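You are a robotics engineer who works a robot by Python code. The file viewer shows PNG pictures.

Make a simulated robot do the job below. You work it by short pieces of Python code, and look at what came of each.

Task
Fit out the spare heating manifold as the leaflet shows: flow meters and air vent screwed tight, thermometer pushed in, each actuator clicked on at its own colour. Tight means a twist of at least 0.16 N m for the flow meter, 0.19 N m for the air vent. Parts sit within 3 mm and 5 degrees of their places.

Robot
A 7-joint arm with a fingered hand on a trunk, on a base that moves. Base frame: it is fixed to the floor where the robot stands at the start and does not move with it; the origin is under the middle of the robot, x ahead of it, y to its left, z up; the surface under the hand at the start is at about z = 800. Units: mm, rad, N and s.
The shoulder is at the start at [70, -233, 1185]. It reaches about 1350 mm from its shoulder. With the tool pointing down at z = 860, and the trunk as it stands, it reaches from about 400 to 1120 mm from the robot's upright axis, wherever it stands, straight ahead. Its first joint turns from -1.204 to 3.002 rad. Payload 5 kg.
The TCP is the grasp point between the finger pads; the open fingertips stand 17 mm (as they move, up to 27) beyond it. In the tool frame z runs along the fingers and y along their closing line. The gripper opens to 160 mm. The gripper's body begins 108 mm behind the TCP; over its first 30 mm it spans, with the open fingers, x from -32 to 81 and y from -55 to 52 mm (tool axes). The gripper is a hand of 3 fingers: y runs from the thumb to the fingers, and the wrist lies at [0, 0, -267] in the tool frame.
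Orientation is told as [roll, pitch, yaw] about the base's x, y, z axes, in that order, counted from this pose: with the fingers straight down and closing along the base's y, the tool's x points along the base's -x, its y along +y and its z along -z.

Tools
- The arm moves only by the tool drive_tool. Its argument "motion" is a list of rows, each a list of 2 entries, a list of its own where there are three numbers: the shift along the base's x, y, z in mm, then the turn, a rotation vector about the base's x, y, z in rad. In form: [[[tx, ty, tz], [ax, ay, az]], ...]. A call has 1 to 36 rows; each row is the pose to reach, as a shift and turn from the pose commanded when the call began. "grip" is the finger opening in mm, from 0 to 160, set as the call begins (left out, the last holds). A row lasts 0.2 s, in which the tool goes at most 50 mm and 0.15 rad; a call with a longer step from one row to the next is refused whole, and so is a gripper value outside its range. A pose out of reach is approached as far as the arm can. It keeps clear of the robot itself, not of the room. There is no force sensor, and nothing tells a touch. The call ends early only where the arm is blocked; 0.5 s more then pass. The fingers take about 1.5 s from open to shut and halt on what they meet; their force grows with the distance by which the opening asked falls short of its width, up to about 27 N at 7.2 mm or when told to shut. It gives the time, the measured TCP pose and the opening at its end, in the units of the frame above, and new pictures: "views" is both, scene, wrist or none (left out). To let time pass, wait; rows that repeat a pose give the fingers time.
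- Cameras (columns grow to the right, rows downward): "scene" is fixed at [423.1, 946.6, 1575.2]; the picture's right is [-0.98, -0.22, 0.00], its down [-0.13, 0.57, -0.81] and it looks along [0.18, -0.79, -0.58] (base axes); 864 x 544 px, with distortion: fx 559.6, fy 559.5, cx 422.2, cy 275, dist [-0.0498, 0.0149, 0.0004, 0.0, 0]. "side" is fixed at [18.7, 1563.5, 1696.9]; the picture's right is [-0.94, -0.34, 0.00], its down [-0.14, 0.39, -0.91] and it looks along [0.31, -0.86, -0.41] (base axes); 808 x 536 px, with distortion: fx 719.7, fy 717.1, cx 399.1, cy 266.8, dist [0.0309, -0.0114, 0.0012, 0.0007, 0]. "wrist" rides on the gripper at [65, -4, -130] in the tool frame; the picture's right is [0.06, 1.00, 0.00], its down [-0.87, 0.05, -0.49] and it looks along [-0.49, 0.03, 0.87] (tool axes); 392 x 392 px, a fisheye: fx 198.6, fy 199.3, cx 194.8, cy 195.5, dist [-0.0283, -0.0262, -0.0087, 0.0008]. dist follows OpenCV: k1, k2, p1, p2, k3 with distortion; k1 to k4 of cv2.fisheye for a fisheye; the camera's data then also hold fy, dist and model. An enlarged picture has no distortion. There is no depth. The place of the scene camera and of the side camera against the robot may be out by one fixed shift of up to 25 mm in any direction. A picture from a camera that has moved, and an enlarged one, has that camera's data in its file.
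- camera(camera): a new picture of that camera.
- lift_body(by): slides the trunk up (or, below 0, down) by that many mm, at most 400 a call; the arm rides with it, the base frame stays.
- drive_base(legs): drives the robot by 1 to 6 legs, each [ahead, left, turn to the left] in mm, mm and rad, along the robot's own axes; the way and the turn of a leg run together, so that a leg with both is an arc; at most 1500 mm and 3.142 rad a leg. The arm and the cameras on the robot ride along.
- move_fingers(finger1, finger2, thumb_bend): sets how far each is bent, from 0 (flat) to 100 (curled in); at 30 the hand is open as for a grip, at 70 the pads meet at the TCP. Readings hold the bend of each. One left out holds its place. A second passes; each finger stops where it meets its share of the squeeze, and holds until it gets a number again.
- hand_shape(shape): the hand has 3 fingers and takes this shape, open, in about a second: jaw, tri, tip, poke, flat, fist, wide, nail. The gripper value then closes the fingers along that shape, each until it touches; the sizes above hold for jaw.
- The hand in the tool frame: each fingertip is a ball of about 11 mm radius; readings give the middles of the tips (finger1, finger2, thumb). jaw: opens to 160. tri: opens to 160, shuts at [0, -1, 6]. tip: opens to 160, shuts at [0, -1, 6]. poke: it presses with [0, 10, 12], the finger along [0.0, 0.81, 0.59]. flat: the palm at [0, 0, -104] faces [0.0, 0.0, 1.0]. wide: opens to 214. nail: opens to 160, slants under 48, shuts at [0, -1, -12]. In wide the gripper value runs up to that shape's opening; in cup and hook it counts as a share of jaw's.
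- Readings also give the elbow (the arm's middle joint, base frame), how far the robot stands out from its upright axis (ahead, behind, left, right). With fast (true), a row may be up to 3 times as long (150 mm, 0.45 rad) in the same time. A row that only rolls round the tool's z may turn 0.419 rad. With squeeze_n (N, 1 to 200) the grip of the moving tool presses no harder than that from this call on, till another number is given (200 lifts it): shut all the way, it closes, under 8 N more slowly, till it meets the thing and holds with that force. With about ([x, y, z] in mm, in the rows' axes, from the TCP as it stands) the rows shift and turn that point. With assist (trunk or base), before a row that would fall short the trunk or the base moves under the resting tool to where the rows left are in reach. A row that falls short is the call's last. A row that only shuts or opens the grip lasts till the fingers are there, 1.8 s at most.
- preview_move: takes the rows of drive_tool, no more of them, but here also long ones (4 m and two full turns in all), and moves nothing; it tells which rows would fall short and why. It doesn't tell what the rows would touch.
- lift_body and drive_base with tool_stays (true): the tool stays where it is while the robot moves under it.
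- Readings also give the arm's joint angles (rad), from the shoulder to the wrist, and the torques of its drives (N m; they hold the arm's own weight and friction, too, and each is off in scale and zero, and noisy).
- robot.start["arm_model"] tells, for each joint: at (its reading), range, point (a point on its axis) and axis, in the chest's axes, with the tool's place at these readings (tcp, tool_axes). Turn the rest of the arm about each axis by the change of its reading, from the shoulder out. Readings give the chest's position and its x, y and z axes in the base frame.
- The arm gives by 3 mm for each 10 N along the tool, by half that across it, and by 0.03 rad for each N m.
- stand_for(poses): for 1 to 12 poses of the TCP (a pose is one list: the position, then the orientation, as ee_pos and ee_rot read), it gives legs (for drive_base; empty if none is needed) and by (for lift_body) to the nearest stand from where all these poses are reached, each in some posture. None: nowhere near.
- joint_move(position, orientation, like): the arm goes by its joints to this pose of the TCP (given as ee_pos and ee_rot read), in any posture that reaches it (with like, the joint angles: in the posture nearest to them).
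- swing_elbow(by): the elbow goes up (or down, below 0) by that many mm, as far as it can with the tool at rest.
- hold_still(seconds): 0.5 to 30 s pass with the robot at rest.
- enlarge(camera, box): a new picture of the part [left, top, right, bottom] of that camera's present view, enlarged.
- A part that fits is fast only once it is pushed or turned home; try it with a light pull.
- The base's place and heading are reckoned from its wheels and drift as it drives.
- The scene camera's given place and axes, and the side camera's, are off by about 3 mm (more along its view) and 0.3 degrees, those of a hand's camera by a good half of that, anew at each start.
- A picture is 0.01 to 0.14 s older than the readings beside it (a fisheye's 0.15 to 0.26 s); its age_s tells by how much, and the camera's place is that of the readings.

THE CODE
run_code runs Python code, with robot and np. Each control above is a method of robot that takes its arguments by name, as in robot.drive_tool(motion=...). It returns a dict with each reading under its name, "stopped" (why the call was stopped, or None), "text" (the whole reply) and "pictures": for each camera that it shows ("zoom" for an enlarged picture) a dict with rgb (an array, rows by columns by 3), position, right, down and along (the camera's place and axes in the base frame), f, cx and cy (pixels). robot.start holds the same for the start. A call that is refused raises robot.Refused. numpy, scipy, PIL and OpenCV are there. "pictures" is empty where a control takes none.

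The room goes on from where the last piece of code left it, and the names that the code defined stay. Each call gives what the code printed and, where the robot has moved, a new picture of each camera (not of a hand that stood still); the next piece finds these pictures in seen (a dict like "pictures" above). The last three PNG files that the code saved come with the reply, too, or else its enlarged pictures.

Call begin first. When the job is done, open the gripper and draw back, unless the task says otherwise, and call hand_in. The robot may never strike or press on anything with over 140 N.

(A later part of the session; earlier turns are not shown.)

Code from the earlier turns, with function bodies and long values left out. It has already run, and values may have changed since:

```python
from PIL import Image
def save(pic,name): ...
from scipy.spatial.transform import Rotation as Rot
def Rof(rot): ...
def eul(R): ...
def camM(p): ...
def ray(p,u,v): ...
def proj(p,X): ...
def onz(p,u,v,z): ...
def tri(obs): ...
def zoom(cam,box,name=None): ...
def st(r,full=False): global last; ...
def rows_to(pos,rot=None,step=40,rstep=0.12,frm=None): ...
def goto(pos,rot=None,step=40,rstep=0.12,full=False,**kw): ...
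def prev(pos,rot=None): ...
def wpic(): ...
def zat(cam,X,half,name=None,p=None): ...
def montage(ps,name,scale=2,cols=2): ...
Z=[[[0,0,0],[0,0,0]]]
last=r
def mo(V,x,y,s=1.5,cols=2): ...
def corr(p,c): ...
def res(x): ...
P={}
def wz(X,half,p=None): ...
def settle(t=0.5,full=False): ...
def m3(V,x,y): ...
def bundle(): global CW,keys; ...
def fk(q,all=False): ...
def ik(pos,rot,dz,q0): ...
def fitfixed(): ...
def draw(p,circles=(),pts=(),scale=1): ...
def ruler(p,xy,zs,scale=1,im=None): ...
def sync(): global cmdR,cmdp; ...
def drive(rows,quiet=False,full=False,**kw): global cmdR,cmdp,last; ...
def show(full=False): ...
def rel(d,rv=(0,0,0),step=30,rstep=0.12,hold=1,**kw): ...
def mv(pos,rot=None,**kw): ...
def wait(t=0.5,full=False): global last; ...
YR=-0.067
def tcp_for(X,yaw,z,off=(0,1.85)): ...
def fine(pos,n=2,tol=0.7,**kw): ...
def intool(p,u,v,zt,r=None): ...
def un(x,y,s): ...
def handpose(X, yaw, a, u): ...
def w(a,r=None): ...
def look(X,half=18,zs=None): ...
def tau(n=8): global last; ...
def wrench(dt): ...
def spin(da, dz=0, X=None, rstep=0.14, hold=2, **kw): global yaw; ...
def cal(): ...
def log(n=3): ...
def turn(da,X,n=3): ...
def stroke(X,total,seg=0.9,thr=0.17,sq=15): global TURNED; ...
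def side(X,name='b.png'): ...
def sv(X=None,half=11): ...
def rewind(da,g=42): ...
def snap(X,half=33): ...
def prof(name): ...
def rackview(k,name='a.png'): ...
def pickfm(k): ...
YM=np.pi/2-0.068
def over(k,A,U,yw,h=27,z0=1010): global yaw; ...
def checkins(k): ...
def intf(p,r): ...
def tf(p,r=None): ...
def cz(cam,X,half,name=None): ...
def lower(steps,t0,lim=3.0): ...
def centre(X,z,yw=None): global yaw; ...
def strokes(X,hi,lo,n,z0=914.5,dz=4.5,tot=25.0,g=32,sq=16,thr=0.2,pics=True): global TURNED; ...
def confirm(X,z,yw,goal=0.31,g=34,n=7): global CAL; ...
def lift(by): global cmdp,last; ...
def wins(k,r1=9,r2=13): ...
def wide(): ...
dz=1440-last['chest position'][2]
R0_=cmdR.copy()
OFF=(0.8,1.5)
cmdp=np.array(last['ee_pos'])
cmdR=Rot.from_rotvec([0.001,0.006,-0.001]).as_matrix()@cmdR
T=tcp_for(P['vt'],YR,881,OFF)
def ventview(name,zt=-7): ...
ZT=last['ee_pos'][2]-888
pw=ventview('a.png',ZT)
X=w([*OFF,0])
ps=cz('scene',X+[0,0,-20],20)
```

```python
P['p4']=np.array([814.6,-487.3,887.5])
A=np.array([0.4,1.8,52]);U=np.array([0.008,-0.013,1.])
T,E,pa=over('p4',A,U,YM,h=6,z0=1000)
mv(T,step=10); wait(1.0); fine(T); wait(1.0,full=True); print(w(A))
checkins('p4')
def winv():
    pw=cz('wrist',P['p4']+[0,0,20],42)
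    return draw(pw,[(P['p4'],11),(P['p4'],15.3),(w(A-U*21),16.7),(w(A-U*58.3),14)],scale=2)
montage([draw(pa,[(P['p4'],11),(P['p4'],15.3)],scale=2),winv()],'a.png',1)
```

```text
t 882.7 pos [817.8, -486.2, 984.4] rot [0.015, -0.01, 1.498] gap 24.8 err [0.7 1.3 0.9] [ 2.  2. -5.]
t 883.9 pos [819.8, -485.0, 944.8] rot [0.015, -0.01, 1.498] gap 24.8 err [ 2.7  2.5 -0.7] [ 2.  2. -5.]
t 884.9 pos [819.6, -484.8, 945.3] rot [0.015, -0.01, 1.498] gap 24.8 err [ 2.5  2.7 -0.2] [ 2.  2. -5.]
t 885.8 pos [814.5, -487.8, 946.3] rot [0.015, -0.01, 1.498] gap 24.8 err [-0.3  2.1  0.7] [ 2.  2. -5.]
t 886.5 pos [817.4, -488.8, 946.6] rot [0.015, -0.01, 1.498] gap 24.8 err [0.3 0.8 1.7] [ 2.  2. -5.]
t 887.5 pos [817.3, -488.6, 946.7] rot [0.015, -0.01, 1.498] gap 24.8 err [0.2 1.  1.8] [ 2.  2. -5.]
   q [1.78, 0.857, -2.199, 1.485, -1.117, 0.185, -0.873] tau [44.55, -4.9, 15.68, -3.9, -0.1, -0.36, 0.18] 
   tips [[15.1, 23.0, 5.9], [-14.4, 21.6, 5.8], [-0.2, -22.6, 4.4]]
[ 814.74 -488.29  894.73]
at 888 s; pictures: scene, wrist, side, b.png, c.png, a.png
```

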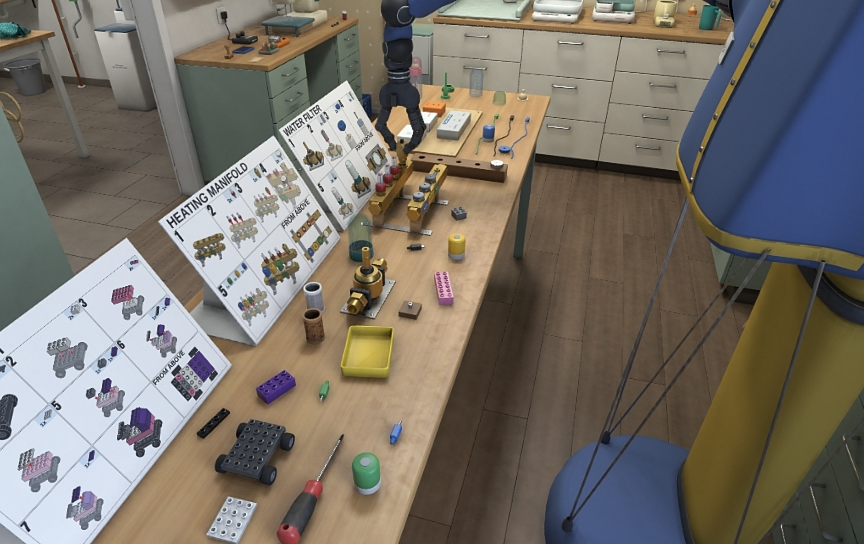

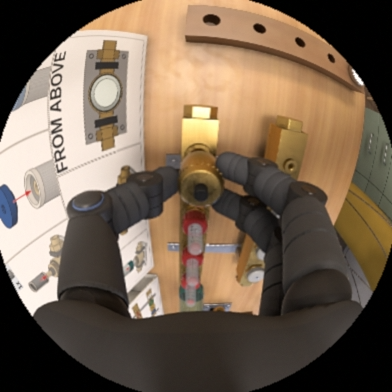

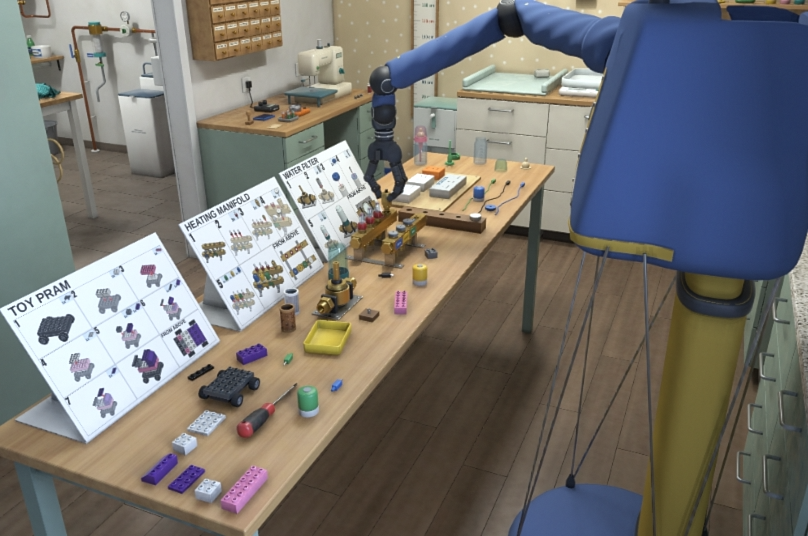

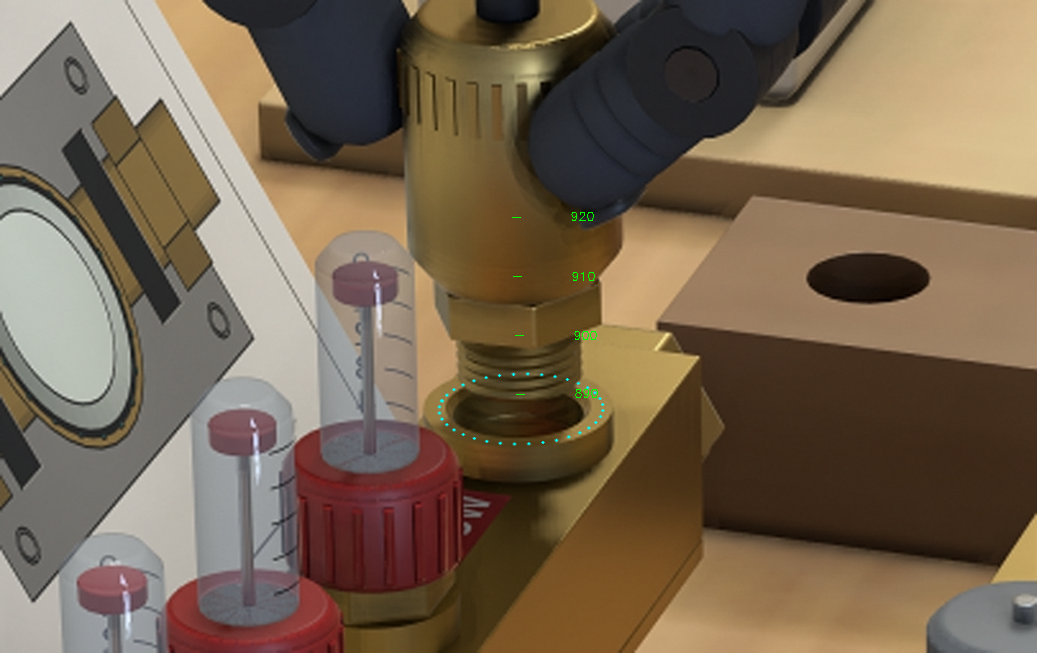

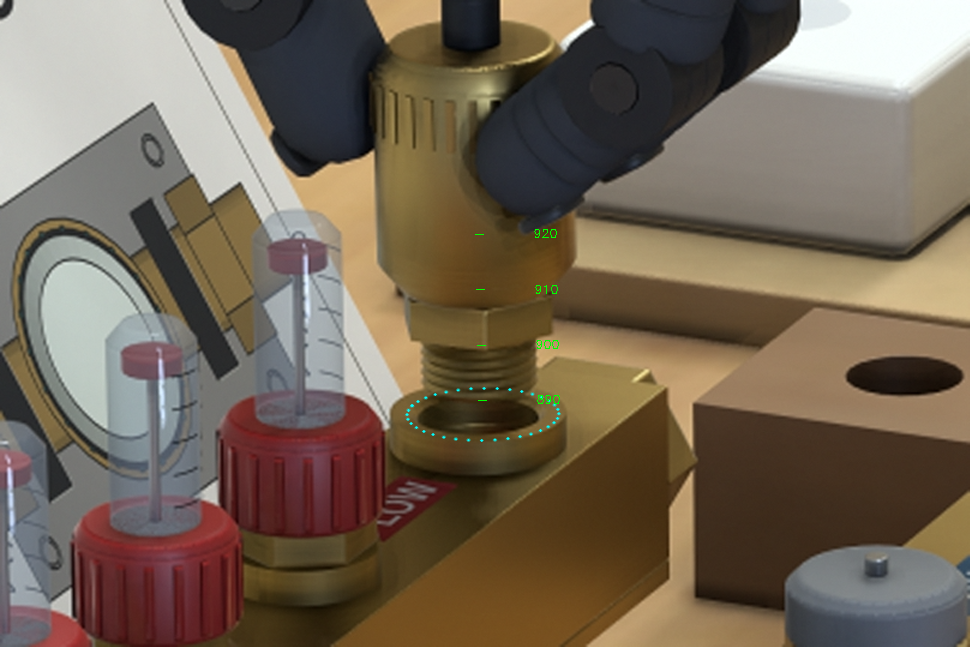

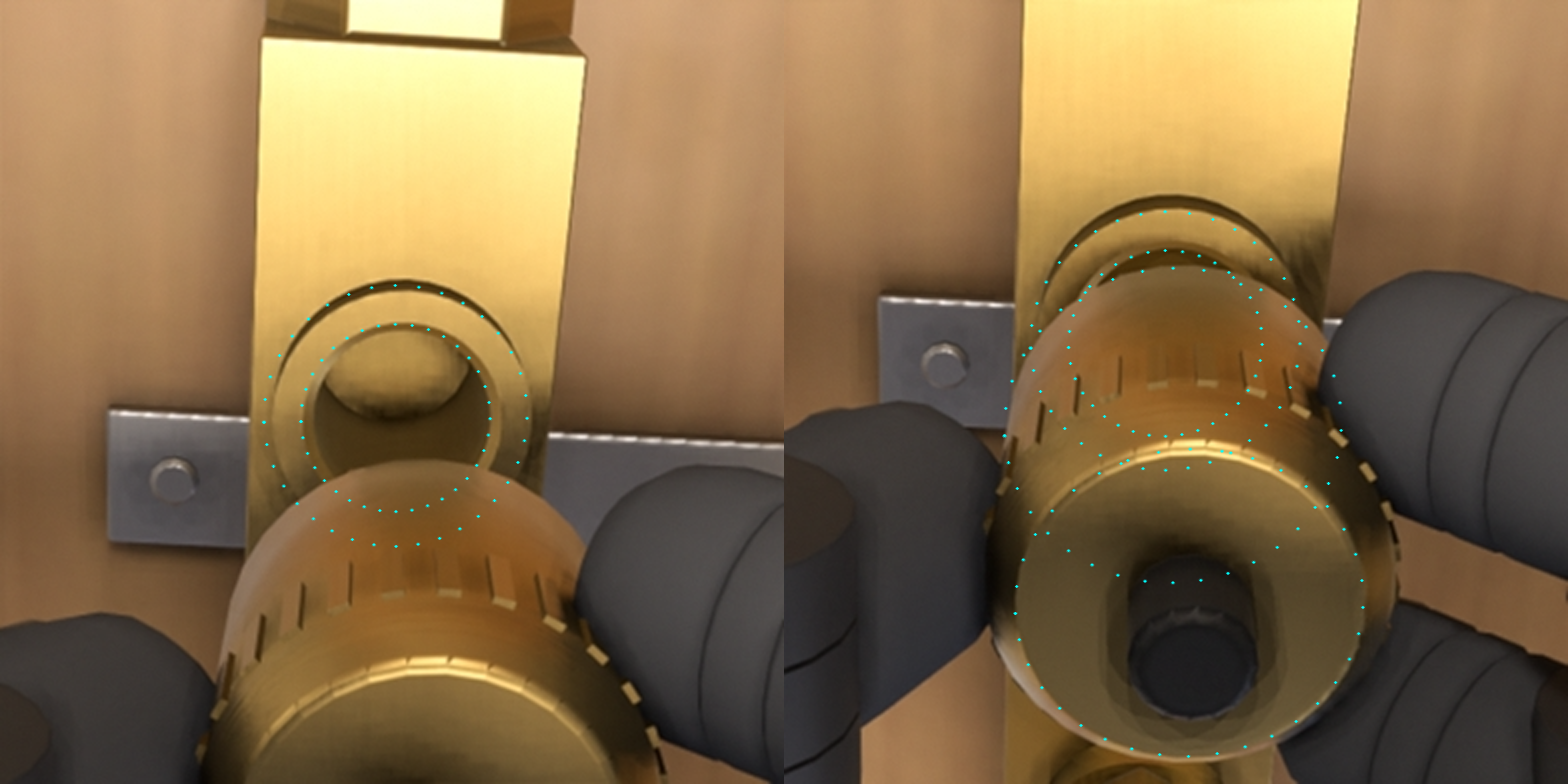

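```python
rel([0,0.9,0],hold=3); t0=tau(6)
lower([4,2,1.5,1.5,1.5,1.5,1.5],t0)
X=P['p4']; checkins('p4'); Image.fromarray(winv()).save('a.png')
```

```text
t 888.4 pos [817.4, -487.5, 945.7] rot [0.015, -0.01, 1.498] gap 24.8 err [0.3 1.2 0.8] [ 2.  2. -5.]
[817.7, -486.1, 940.7] cmd z 940.9 F [ 0.2   0.25 -0.04]
[817.8, -487.9, 937.3] cmd z 938.9 F [ 1.02 -0.18 -1.3 ]
[817.9, -488.0, 937.2] cmd z 937.4 F [ 0.44  0.91 -0.03]
[817.8, -487.8, 937.0] cmd z 935.9 F [ 1.57 -2.55  2.74]
[816.8, -487.9, 937.3] cmd z 934.4 F [ 0.04 -0.69  7.75]
at 903 s; pictures: scene, wrist, side, b.png, c.png, a.png
```

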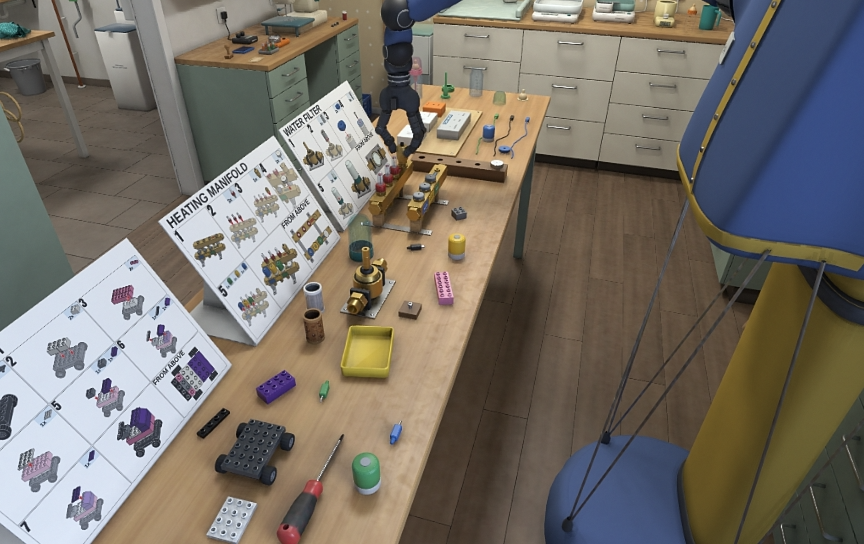

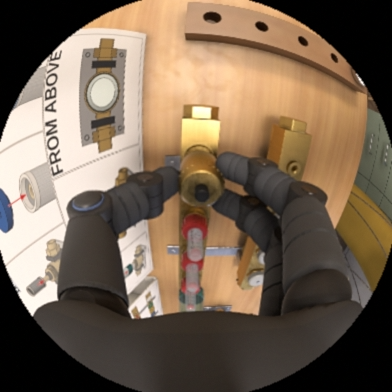

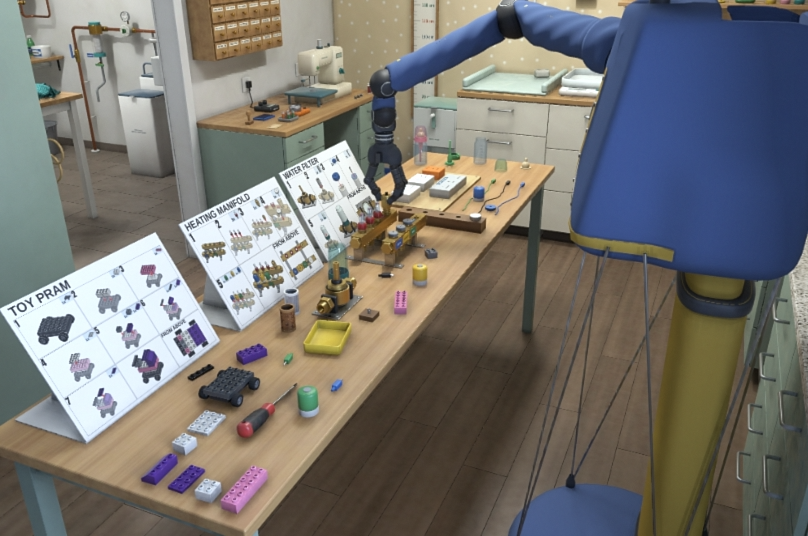

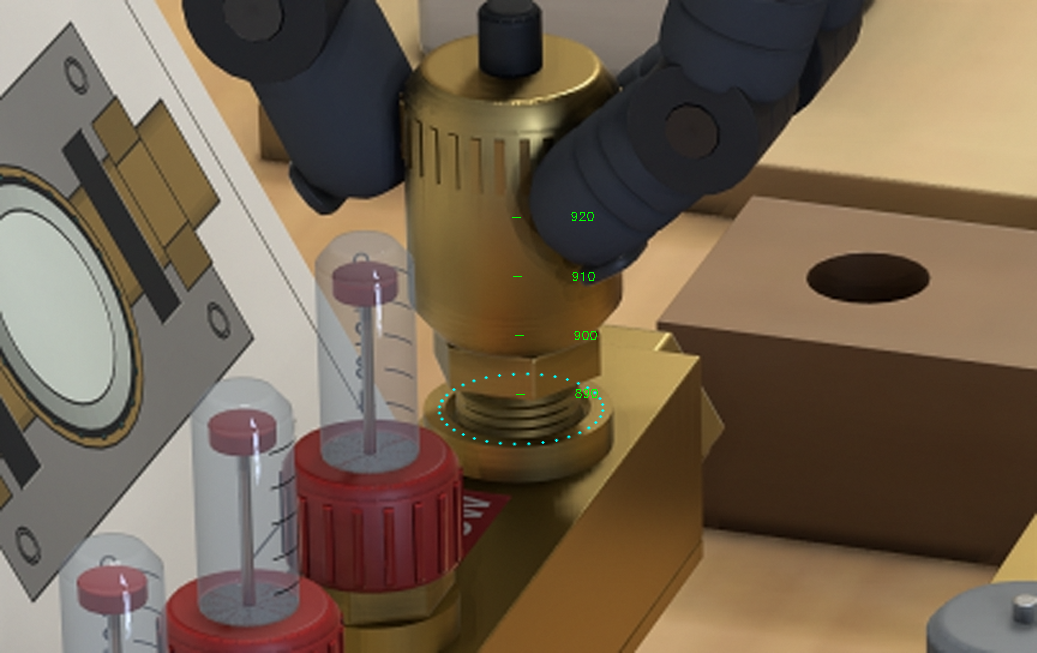

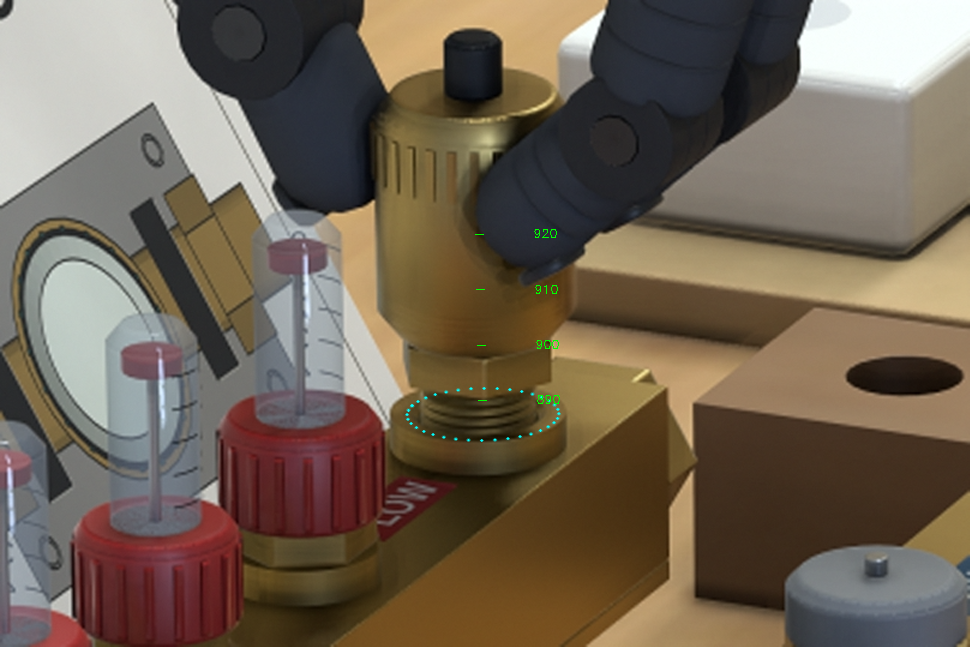

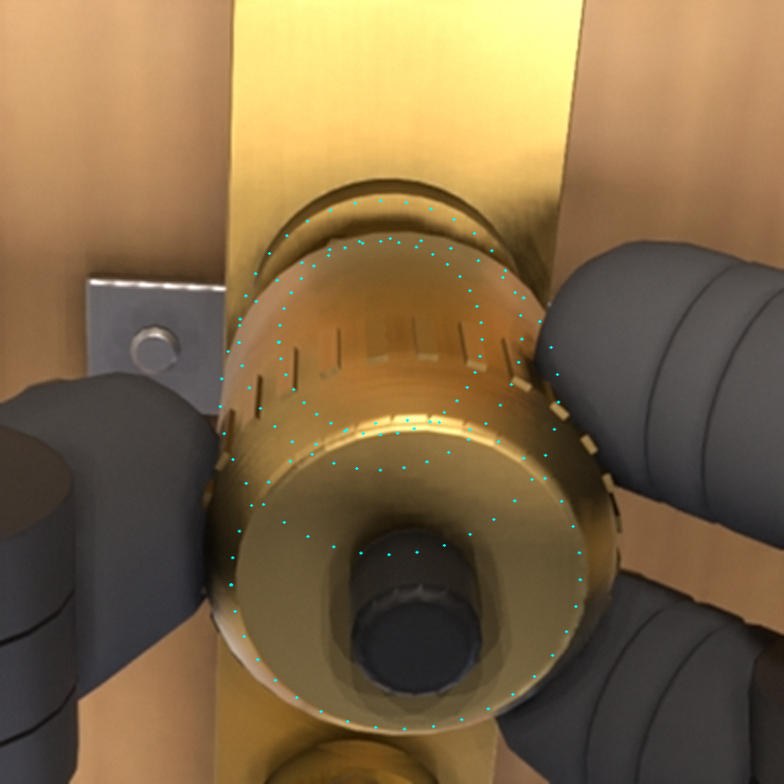

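```python
OFF=(0.3,2.2); rel([0,0,1.2],hold=1); spin(-0.72,-0.2); t1=log(4); TURNED=0.72
a0=cz('side',X+[0,0,25],11)
rel([0,0,3.5],hold=3); t=tau(5); print(wrench(t-t1)); a1=cz('side',X+[0,0,25],11)
rel([0,0,-2.5],hold=2)
OFF=(0.8,1.8); drive(Z,grip=42,quiet=True); cmdp=cmdp+[0.4,0.8,0.5]
CAL=[]
centre(X,937); wait(0.5); log(1); wide()
centre(X,937,2.5); wait(0.5); log(1); wide()
a2=cz('side',X+[0,0,25],11)
montage([ruler(s,X,range(890,950,10))[:,200:600] for s in (a0,a1,a2)],'b.png',1.2,3)
montage([draw(p,[([*X[:2],943.5],14)],scale=1.5) for p,_ in CAL],'a.png',1,2)
```

```text
t 903.9 pos [816.7, -487.8, 937.4] rot [0.014, -0.012, 1.498] gap 24.9 err [-0.4  0.9  1.8] [ 4.  1. -5.]
t 905.6 pos [817.1, -489.8, 936.6] rot [0.014, -0.009, 0.784] gap 24.9 err [0.4 0.4 1.2] [ 1. -0.  1.]
   yaw 0.78 q7 -0.20 q5 -1.16 tau7 0.053 axis [ 815.3 -488.5  936.6] gap 24.9 t56 [-1.04  0.16]
t 908.5 pos [817.4, -489.9, 937.0] rot [0.016, -0.008, 0.787] gap 24.8 err [ 0.7  0.3 -1.9] [2. 2. 4.]
[-5.21  0.83 -7.49]
t 911.7 pos [817.3, -489.9, 936.9] rot [0.016, -0.008, 0.787] gap 24.5 err [0.6 0.3 0.5] [2. 2. 4.]
t 914.1 pos [816.0, -489.7, 936.5] rot [0.002, 0.002, 0.783] gap 41.7 err [-0.4 -1.7 -0.5] [0. 3. 0.]
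   yaw 0.78 q7 -0.19 q5 -1.17 tau7 0.140 axis [ 814.2 -489.   936.5] gap 41.7 t56 [-0.2  -0.22]
t 918.6 pos [815.1, -485.6, 935.1] rot [-0.002, -0.006, 2.494] gap 41.7 err [ 0.1 -0.2 -1.9] [ 5.  4. -6.]
   yaw 2.50 q7 -1.86 q5 -1.10 tau7 0.060 axis [ 814.6 -487.5  935.1] gap 41.7 t56 [-0.18 -0.29]
at 919 s; pictures: scene, wrist, side, b.png, a.png
```

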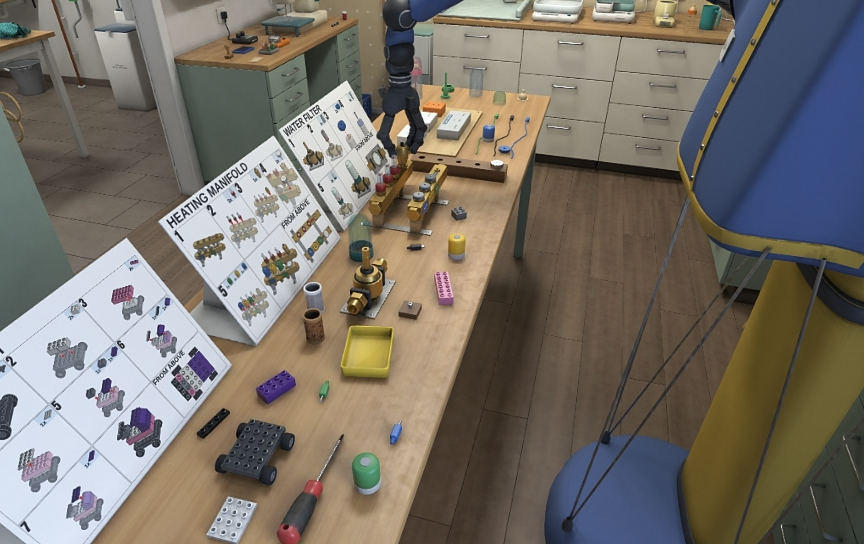

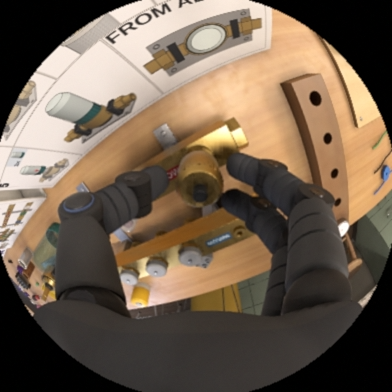

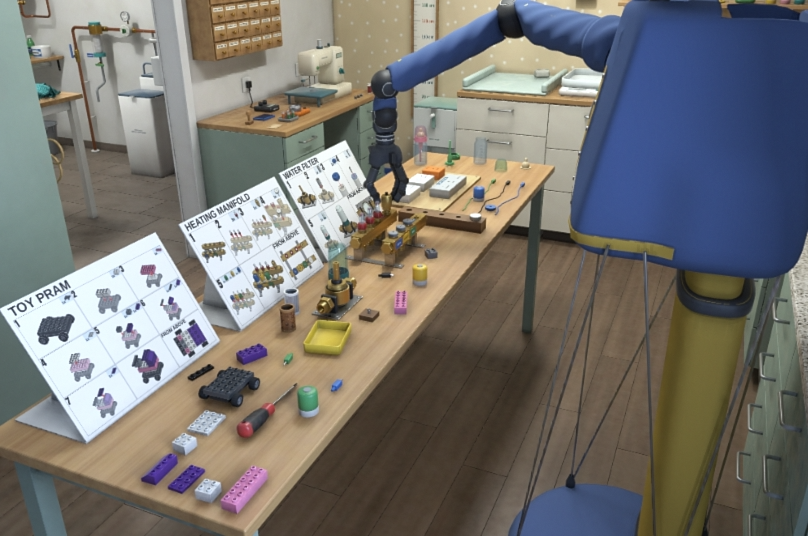

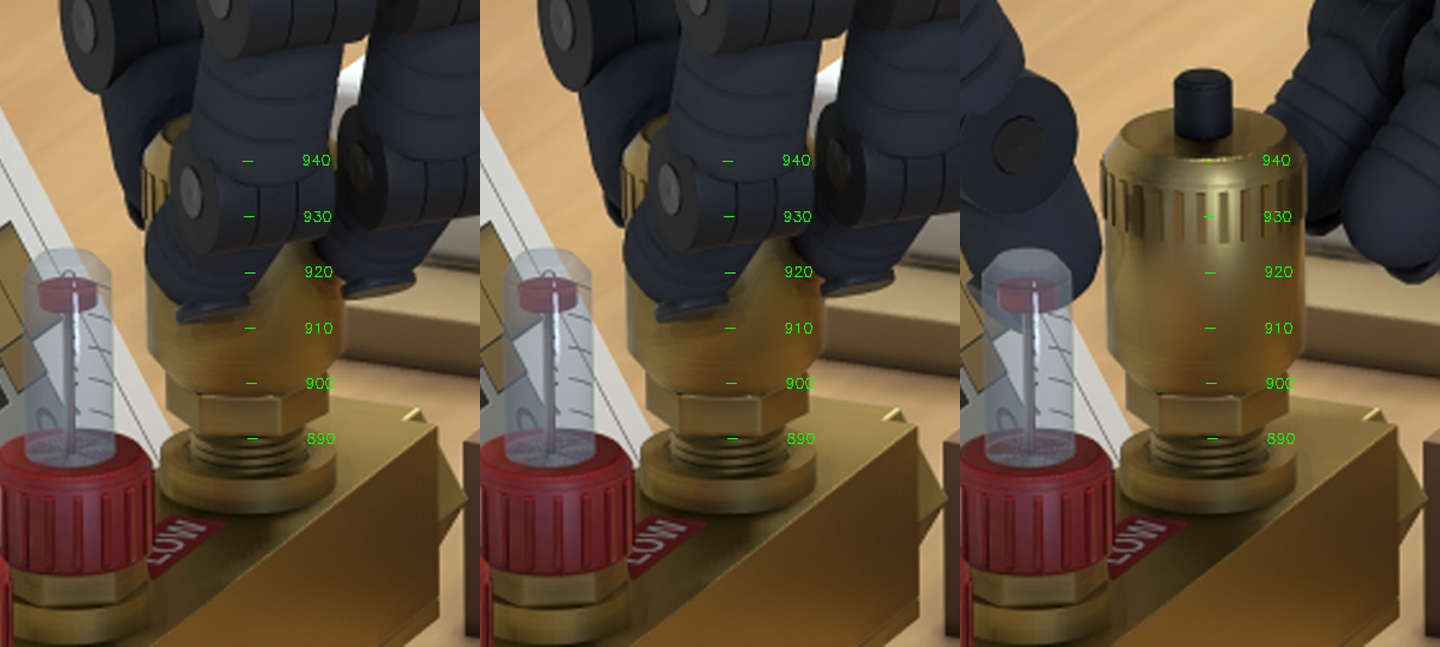

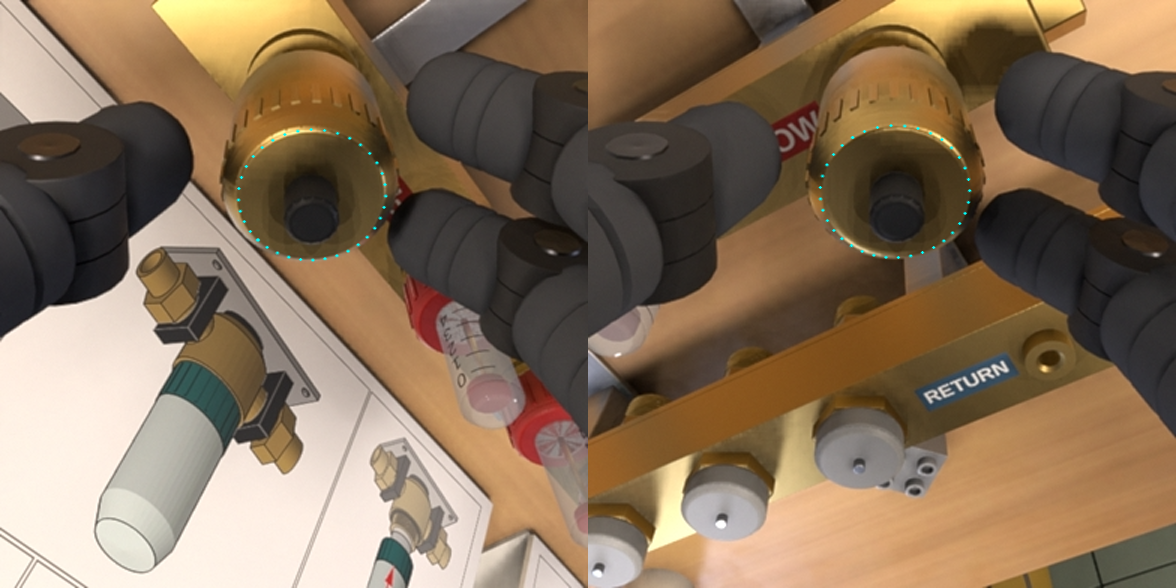

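```python
def snap(X,half=44): CAL.append((cz('wrist',[X[0],X[1],last['ee_pos'][2]-2],half),last))
CAL=[]
hit=strokes(X,2.5,0.75,8,z0=937,dz=6,g=42,thr=0.19,sq=16,pics=False)
drive(Z,grip=42,quiet=True); centre(X,cmdp[2],2.5); wait(0.5)
a3=cz('side',X+[0,0,25],11)
montage([ruler(s,X,range(890,950,10))[:,200:600] for s in (a2,a3)],'b.png',1.4,2); print(hit,TURNED)
```

```text
2.5   yaw 0.75 q7 -0.18 q5 -1.24 tau7 -0.060 axis [ 814.3 -488.1  935.8] gap 23.5 t56 [-0.28  1.22]
4.2   yaw 0.75 q7 -0.19 q5 -1.25 tau7 0.065 axis [ 814.  -488.   934.4] gap 25.4 t56 [-1.24 -0.44]
6.0   yaw 0.75 q7 -0.17 q5 -1.24 tau7 0.005 axis [ 814.7 -487.5  935.3] gap 23.7 t56 [-0.52  0.95]
7.7   yaw 0.75 q7 -0.20 q5 -1.25 tau7 -0.045 axis [ 815.5 -488.   933.7] gap 23.5 t56 [-0.75 -0.32]
9.5   yaw 0.75 q7 -0.19 q5 -1.25 tau7 0.075 axis [ 814.  -486.8  933.4] gap 25.5 t56 [-0.47 -0.54]
11.2   yaw 0.75 q7 -0.18 q5 -1.26 tau7 -0.090 axis [ 815.1 -486.7  932.6] gap 23.8 t56 [-0.69 -0.32]
13.0   yaw 0.75 q7 -0.19 q5 -1.27 tau7 0.000 axis [ 815.1 -488.1  933.9] gap 22.1 t56 [-0.37  0.55]
14.7   yaw 0.75 q7 -0.18 q5 -1.28 tau7 -0.050 axis [ 815.7 -487.3  933.9] gap 25.0 t56 [0.01 0.42]
t 1003.3 pos [814.0, -485.4, 933.0] rot [-0.005, -0.008, 2.498] gap 42.5 err [-1.  -0.  -0.5] [ 9.  3. -2.]
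False 14.719999999999999
at 1003 s; pictures: scene, wrist, side, b.png
```

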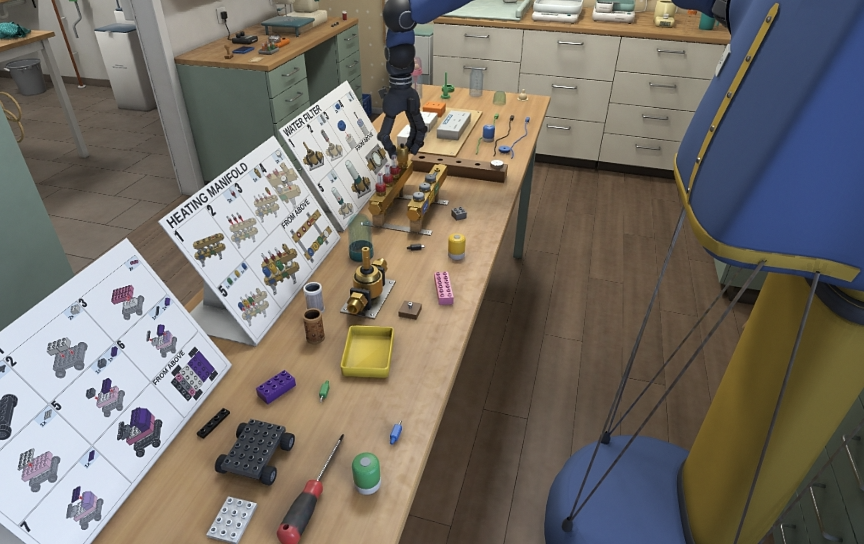

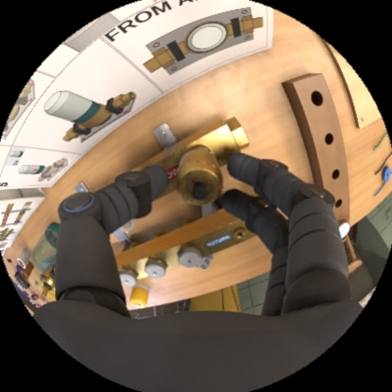

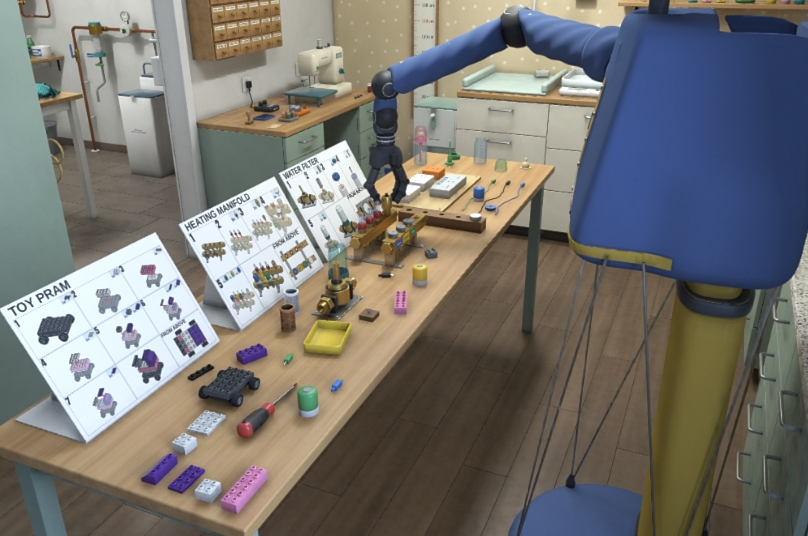

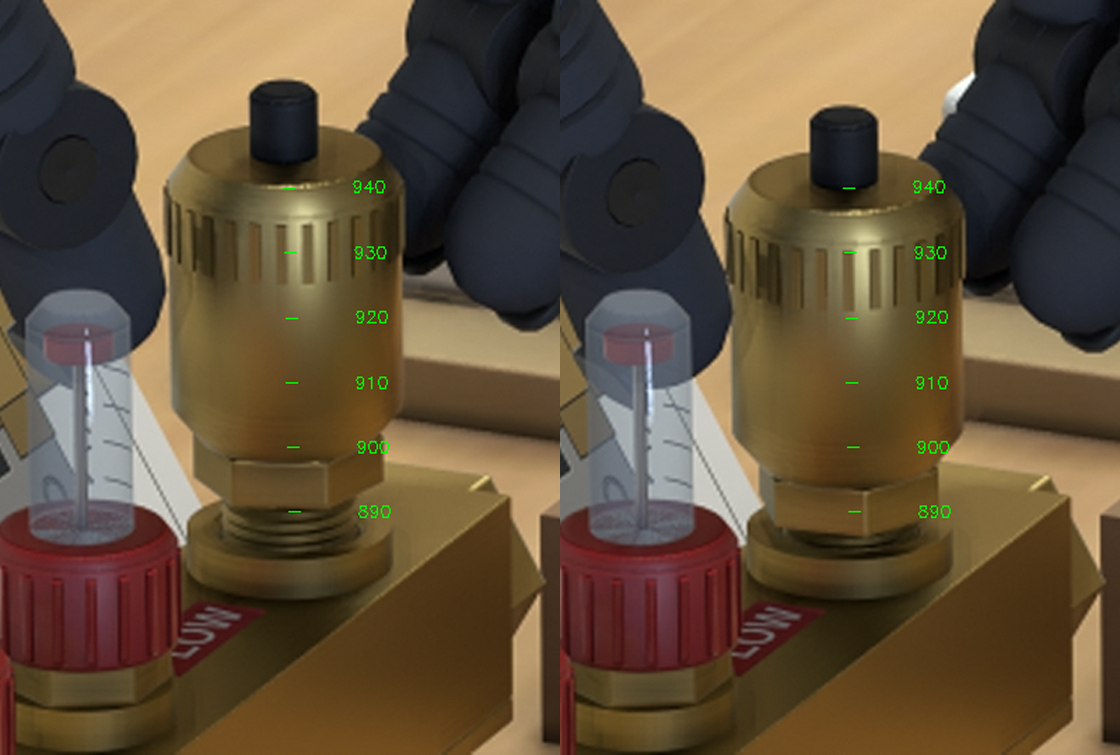

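```python
CAL=[]
hit=strokes(X,2.5,0.75,8,z0=937,dz=6.5,g=42,thr=0.19,sq=16,pics=False); print(hit,TURNED)
if hit: confirm(X,930.5,2.3,goal=0.34,g=44)
a4=cz('side',X+[0,0,25],11)
montage([ruler(s,X,range(890,950,10))[:,200:600] for s in (a3,a4)],'b.png',1.4,2)
```

```text
16.5   yaw 0.75 q7 -0.18 q5 -1.28 tau7 0.165 axis [ 813.8 -487.6  932.6] gap 25.2 t56 [-0.63  0.56]
18.2   yaw 0.75 q7 -0.19 q5 -1.28 tau7 0.000 axis [ 814.1 -488.6  932.8] gap 24.7 t56 [0.17 1.52]
20.0   yaw 0.75 q7 -0.20 q5 -1.26 tau7 0.015 axis [ 816.2 -488.   931.9] gap 25.5 t56 [-0.21  1.21]
21.7   yaw 0.75 q7 -0.23 q5 -1.28 tau7 0.070 axis [ 814.4 -487.5  931.1] gap 24.7 t56 [1.05 0.33]
23.5   yaw 0.75 q7 -0.23 q5 -1.29 tau7 0.100 axis [ 816.6 -487.8  930.4] gap 24.0 t56 [-0.59  0.46]
25.2   yaw 0.75 q7 -0.22 q5 -1.28 tau7 0.230 axis [ 815.5 -487.6  928.9] gap 25.6 t56 [-1.04  0.34]
   yaw 0.75 q7 -0.22 q5 -1.28 tau7 0.163 axis [ 815.5 -487.6  928.9] gap 25.6 t56 [-1.17  0.31]
27.0   yaw 0.75 q7 -0.24 q5 -1.28 tau7 0.270 axis [ 815.8 -485.1  928.5] gap 25.0 t56 [-1.25  0.85]
   yaw 0.75 q7 -0.24 q5 -1.28 tau7 0.248 axis [ 815.8 -485.1  928.6] gap 24.3 t56 [-1.33  0.8 ]
torque rose
True 26.97
t 1081.9 pos [815.3, -483.1, 929.6] rot [-0.002, -0.006, 2.294] gap 45.3 err [-0.1  2.4 -0.9] [ 6.  2. -6.]
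free [42.78 -2.75 16.71 -1.65 -0.19 -0.35 -0.  ]
   yaw 2.30 q7 -1.71 q5 -1.19 tau7 0.020 axis [ 815.5 -486.5  929.9] gap 26.0 t56 [-0.46 -1.03]
   yaw 2.25 q7 -1.68 q5 -1.19 tau7 0.218 axis [ 815.4 -486.5  930. ] gap 26.3 t56 [-0.57 -0.59]
   yaw 2.20 q7 -1.63 q5 -1.20 tau7 0.292 axis [ 814.8 -488.2  930.4] gap 25.9 t56 [-0.79 -0.95]
   yaw 2.15 q7 -1.58 q5 -1.19 tau7 0.290 axis [ 814.9 -488.6  930.8] gap 24.6 t56 [-0.44 -0.59]
   yaw 2.10 q7 -1.54 q5 -1.20 tau7 0.315 axis [ 816.1 -489.6  931. ] gap 25.0 t56 [-0.49 -0.08]
   yaw 2.05 q7 -1.49 q5 -1.21 tau7 0.477 axis [ 816.2 -489.8  930.9] gap 25.0 t56 [-0.    0.84]
t 1113.2 pos [816.7, -486.9, 930.6] rot [0.0, -0.004, 2.052] gap 44.6 err [ 0.9  1.4 -1.2] [4. 2. 2.]
at 1113 s; pictures: scene, wrist, side, a.png, b.png
```

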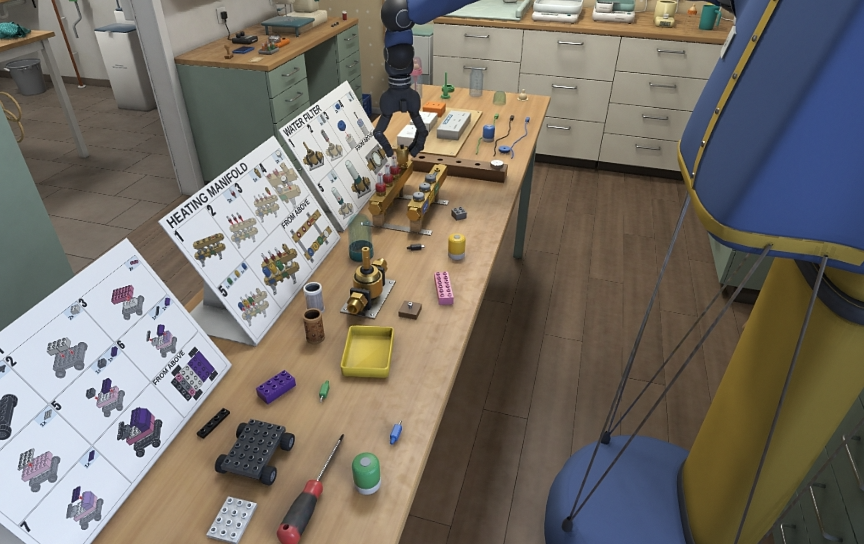

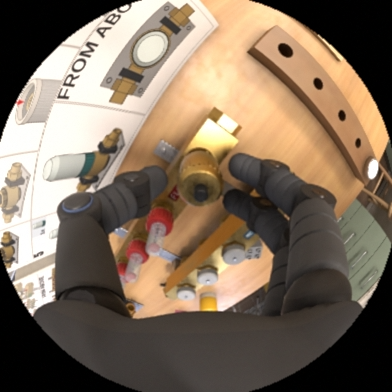

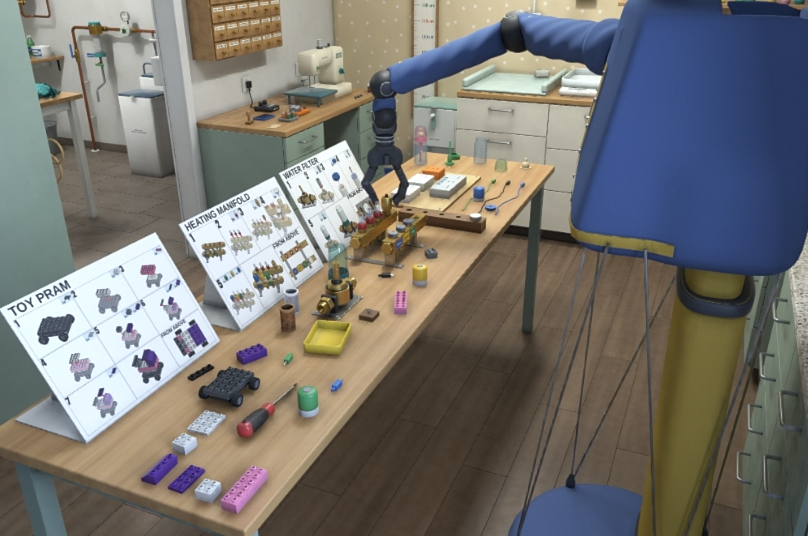

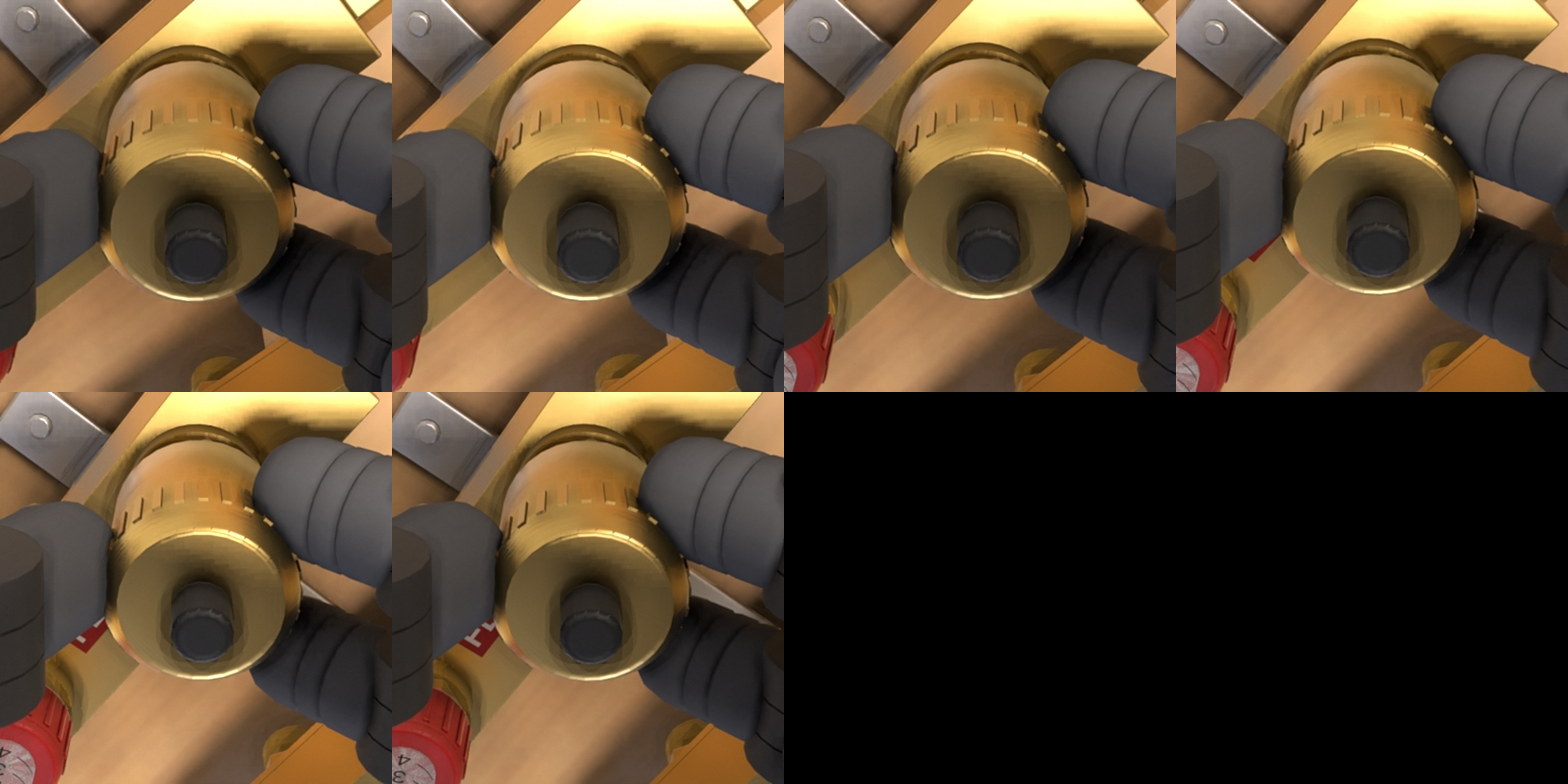

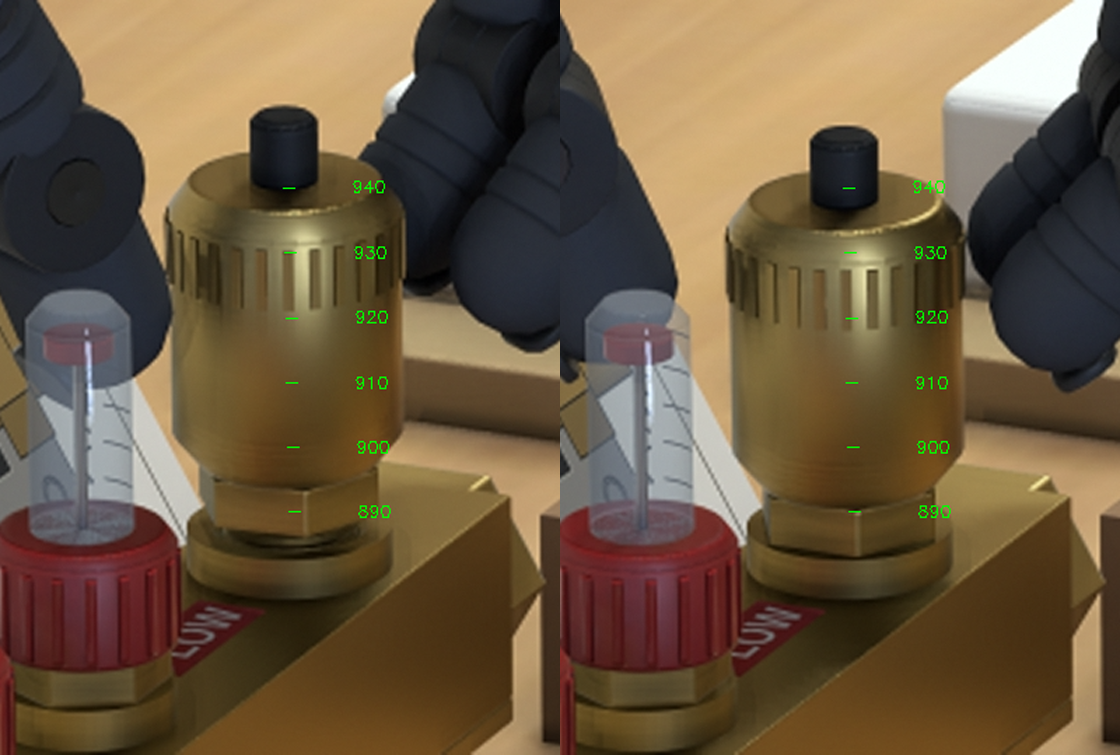

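```python
rel([0,0,40],step=12,quiet=True); rel([0,0,40],step=25)
OFF=(0.5,1.2)
T=tcp_for(P['td'],YR,915,OFF)
mv([T[0],T[1],1010],[0,0,YR],step=35,grip=56); yaw=YR
mv(T,step=20); wait(1.0); fine(T); wait(0.8,full=True)
pw=cz('wrist',P['td'],40)
im1=draw(pw,[(P['td'],20),(P['td']-[0,0,12],20)],[P['td']],scale=2)
Image.fromarray(im1).save('a.png')
ps=cz('side',P['td']+[0,0,-5],12); Image.fromarray(ruler(ps,P['td'],range(830,865,5),1.4,draw(ps,[(P['td'],20)],scale=1.4))).save('b.png')
zoom('scene',[300,215,335,255],'c.png');
```

```text
t 1115.4 pos [816.6, -487.3, 1011.4] rot [-0.001, -0.004, 2.052] gap 44.6 err [ 0.8  1.  -0.4] [4. 1. 2.]
t 1119.6 pos [559.3, -641.3, 1010.1] rot [0.002, -0.002, -0.063] gap 56.2 err [1.6 0.3 0.1] [ 2. -2.  4.]
t 1121.2 pos [555.6, -640.8, 915.1] rot [0.002, 0.0, -0.063] gap 56.2 err [-2.1  0.8  0.1] [ 2. -0.  4.]
t 1122.2 pos [555.9, -640.9, 915.0] rot [0.002, -0.002, -0.063] gap 56.2 err [-1.8  0.7  0. ] [ 2. -2.  4.]
t 1122.8 pos [560.5, -642.0, 915.5] rot [0.002, 0.0, -0.063] gap 56.2 err [1.2 0.3 0.5] [ 2. -0.  4.]
t 1123.5 pos [557.2, -641.1, 915.5] rot [0.002, -0.002, -0.063] gap 56.2 err [0.4 0.9 1. ] [ 2. -2.  4.]
t 1124.3 pos [557.2, -641.2, 915.5] rot [0.002, -0.002, -0.063] gap 56.2 err [0.4 0.8 1. ] [ 2. -2.  4.]
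   q [1.574, 1.429, -1.939, 1.864, -1.218, -0.108, 0.478] tau [20.85, -0.76, 16.17, 3.0, -0.2, -0.38, -0.1] 
   tips [[15.3, 39.0, 5.8], [-15.2, 36.9, 6.0], [0.7, -39.6, 4.4]]
at 1124 s; pictures: scene, wrist, side, a.png, b.png, c.png
```

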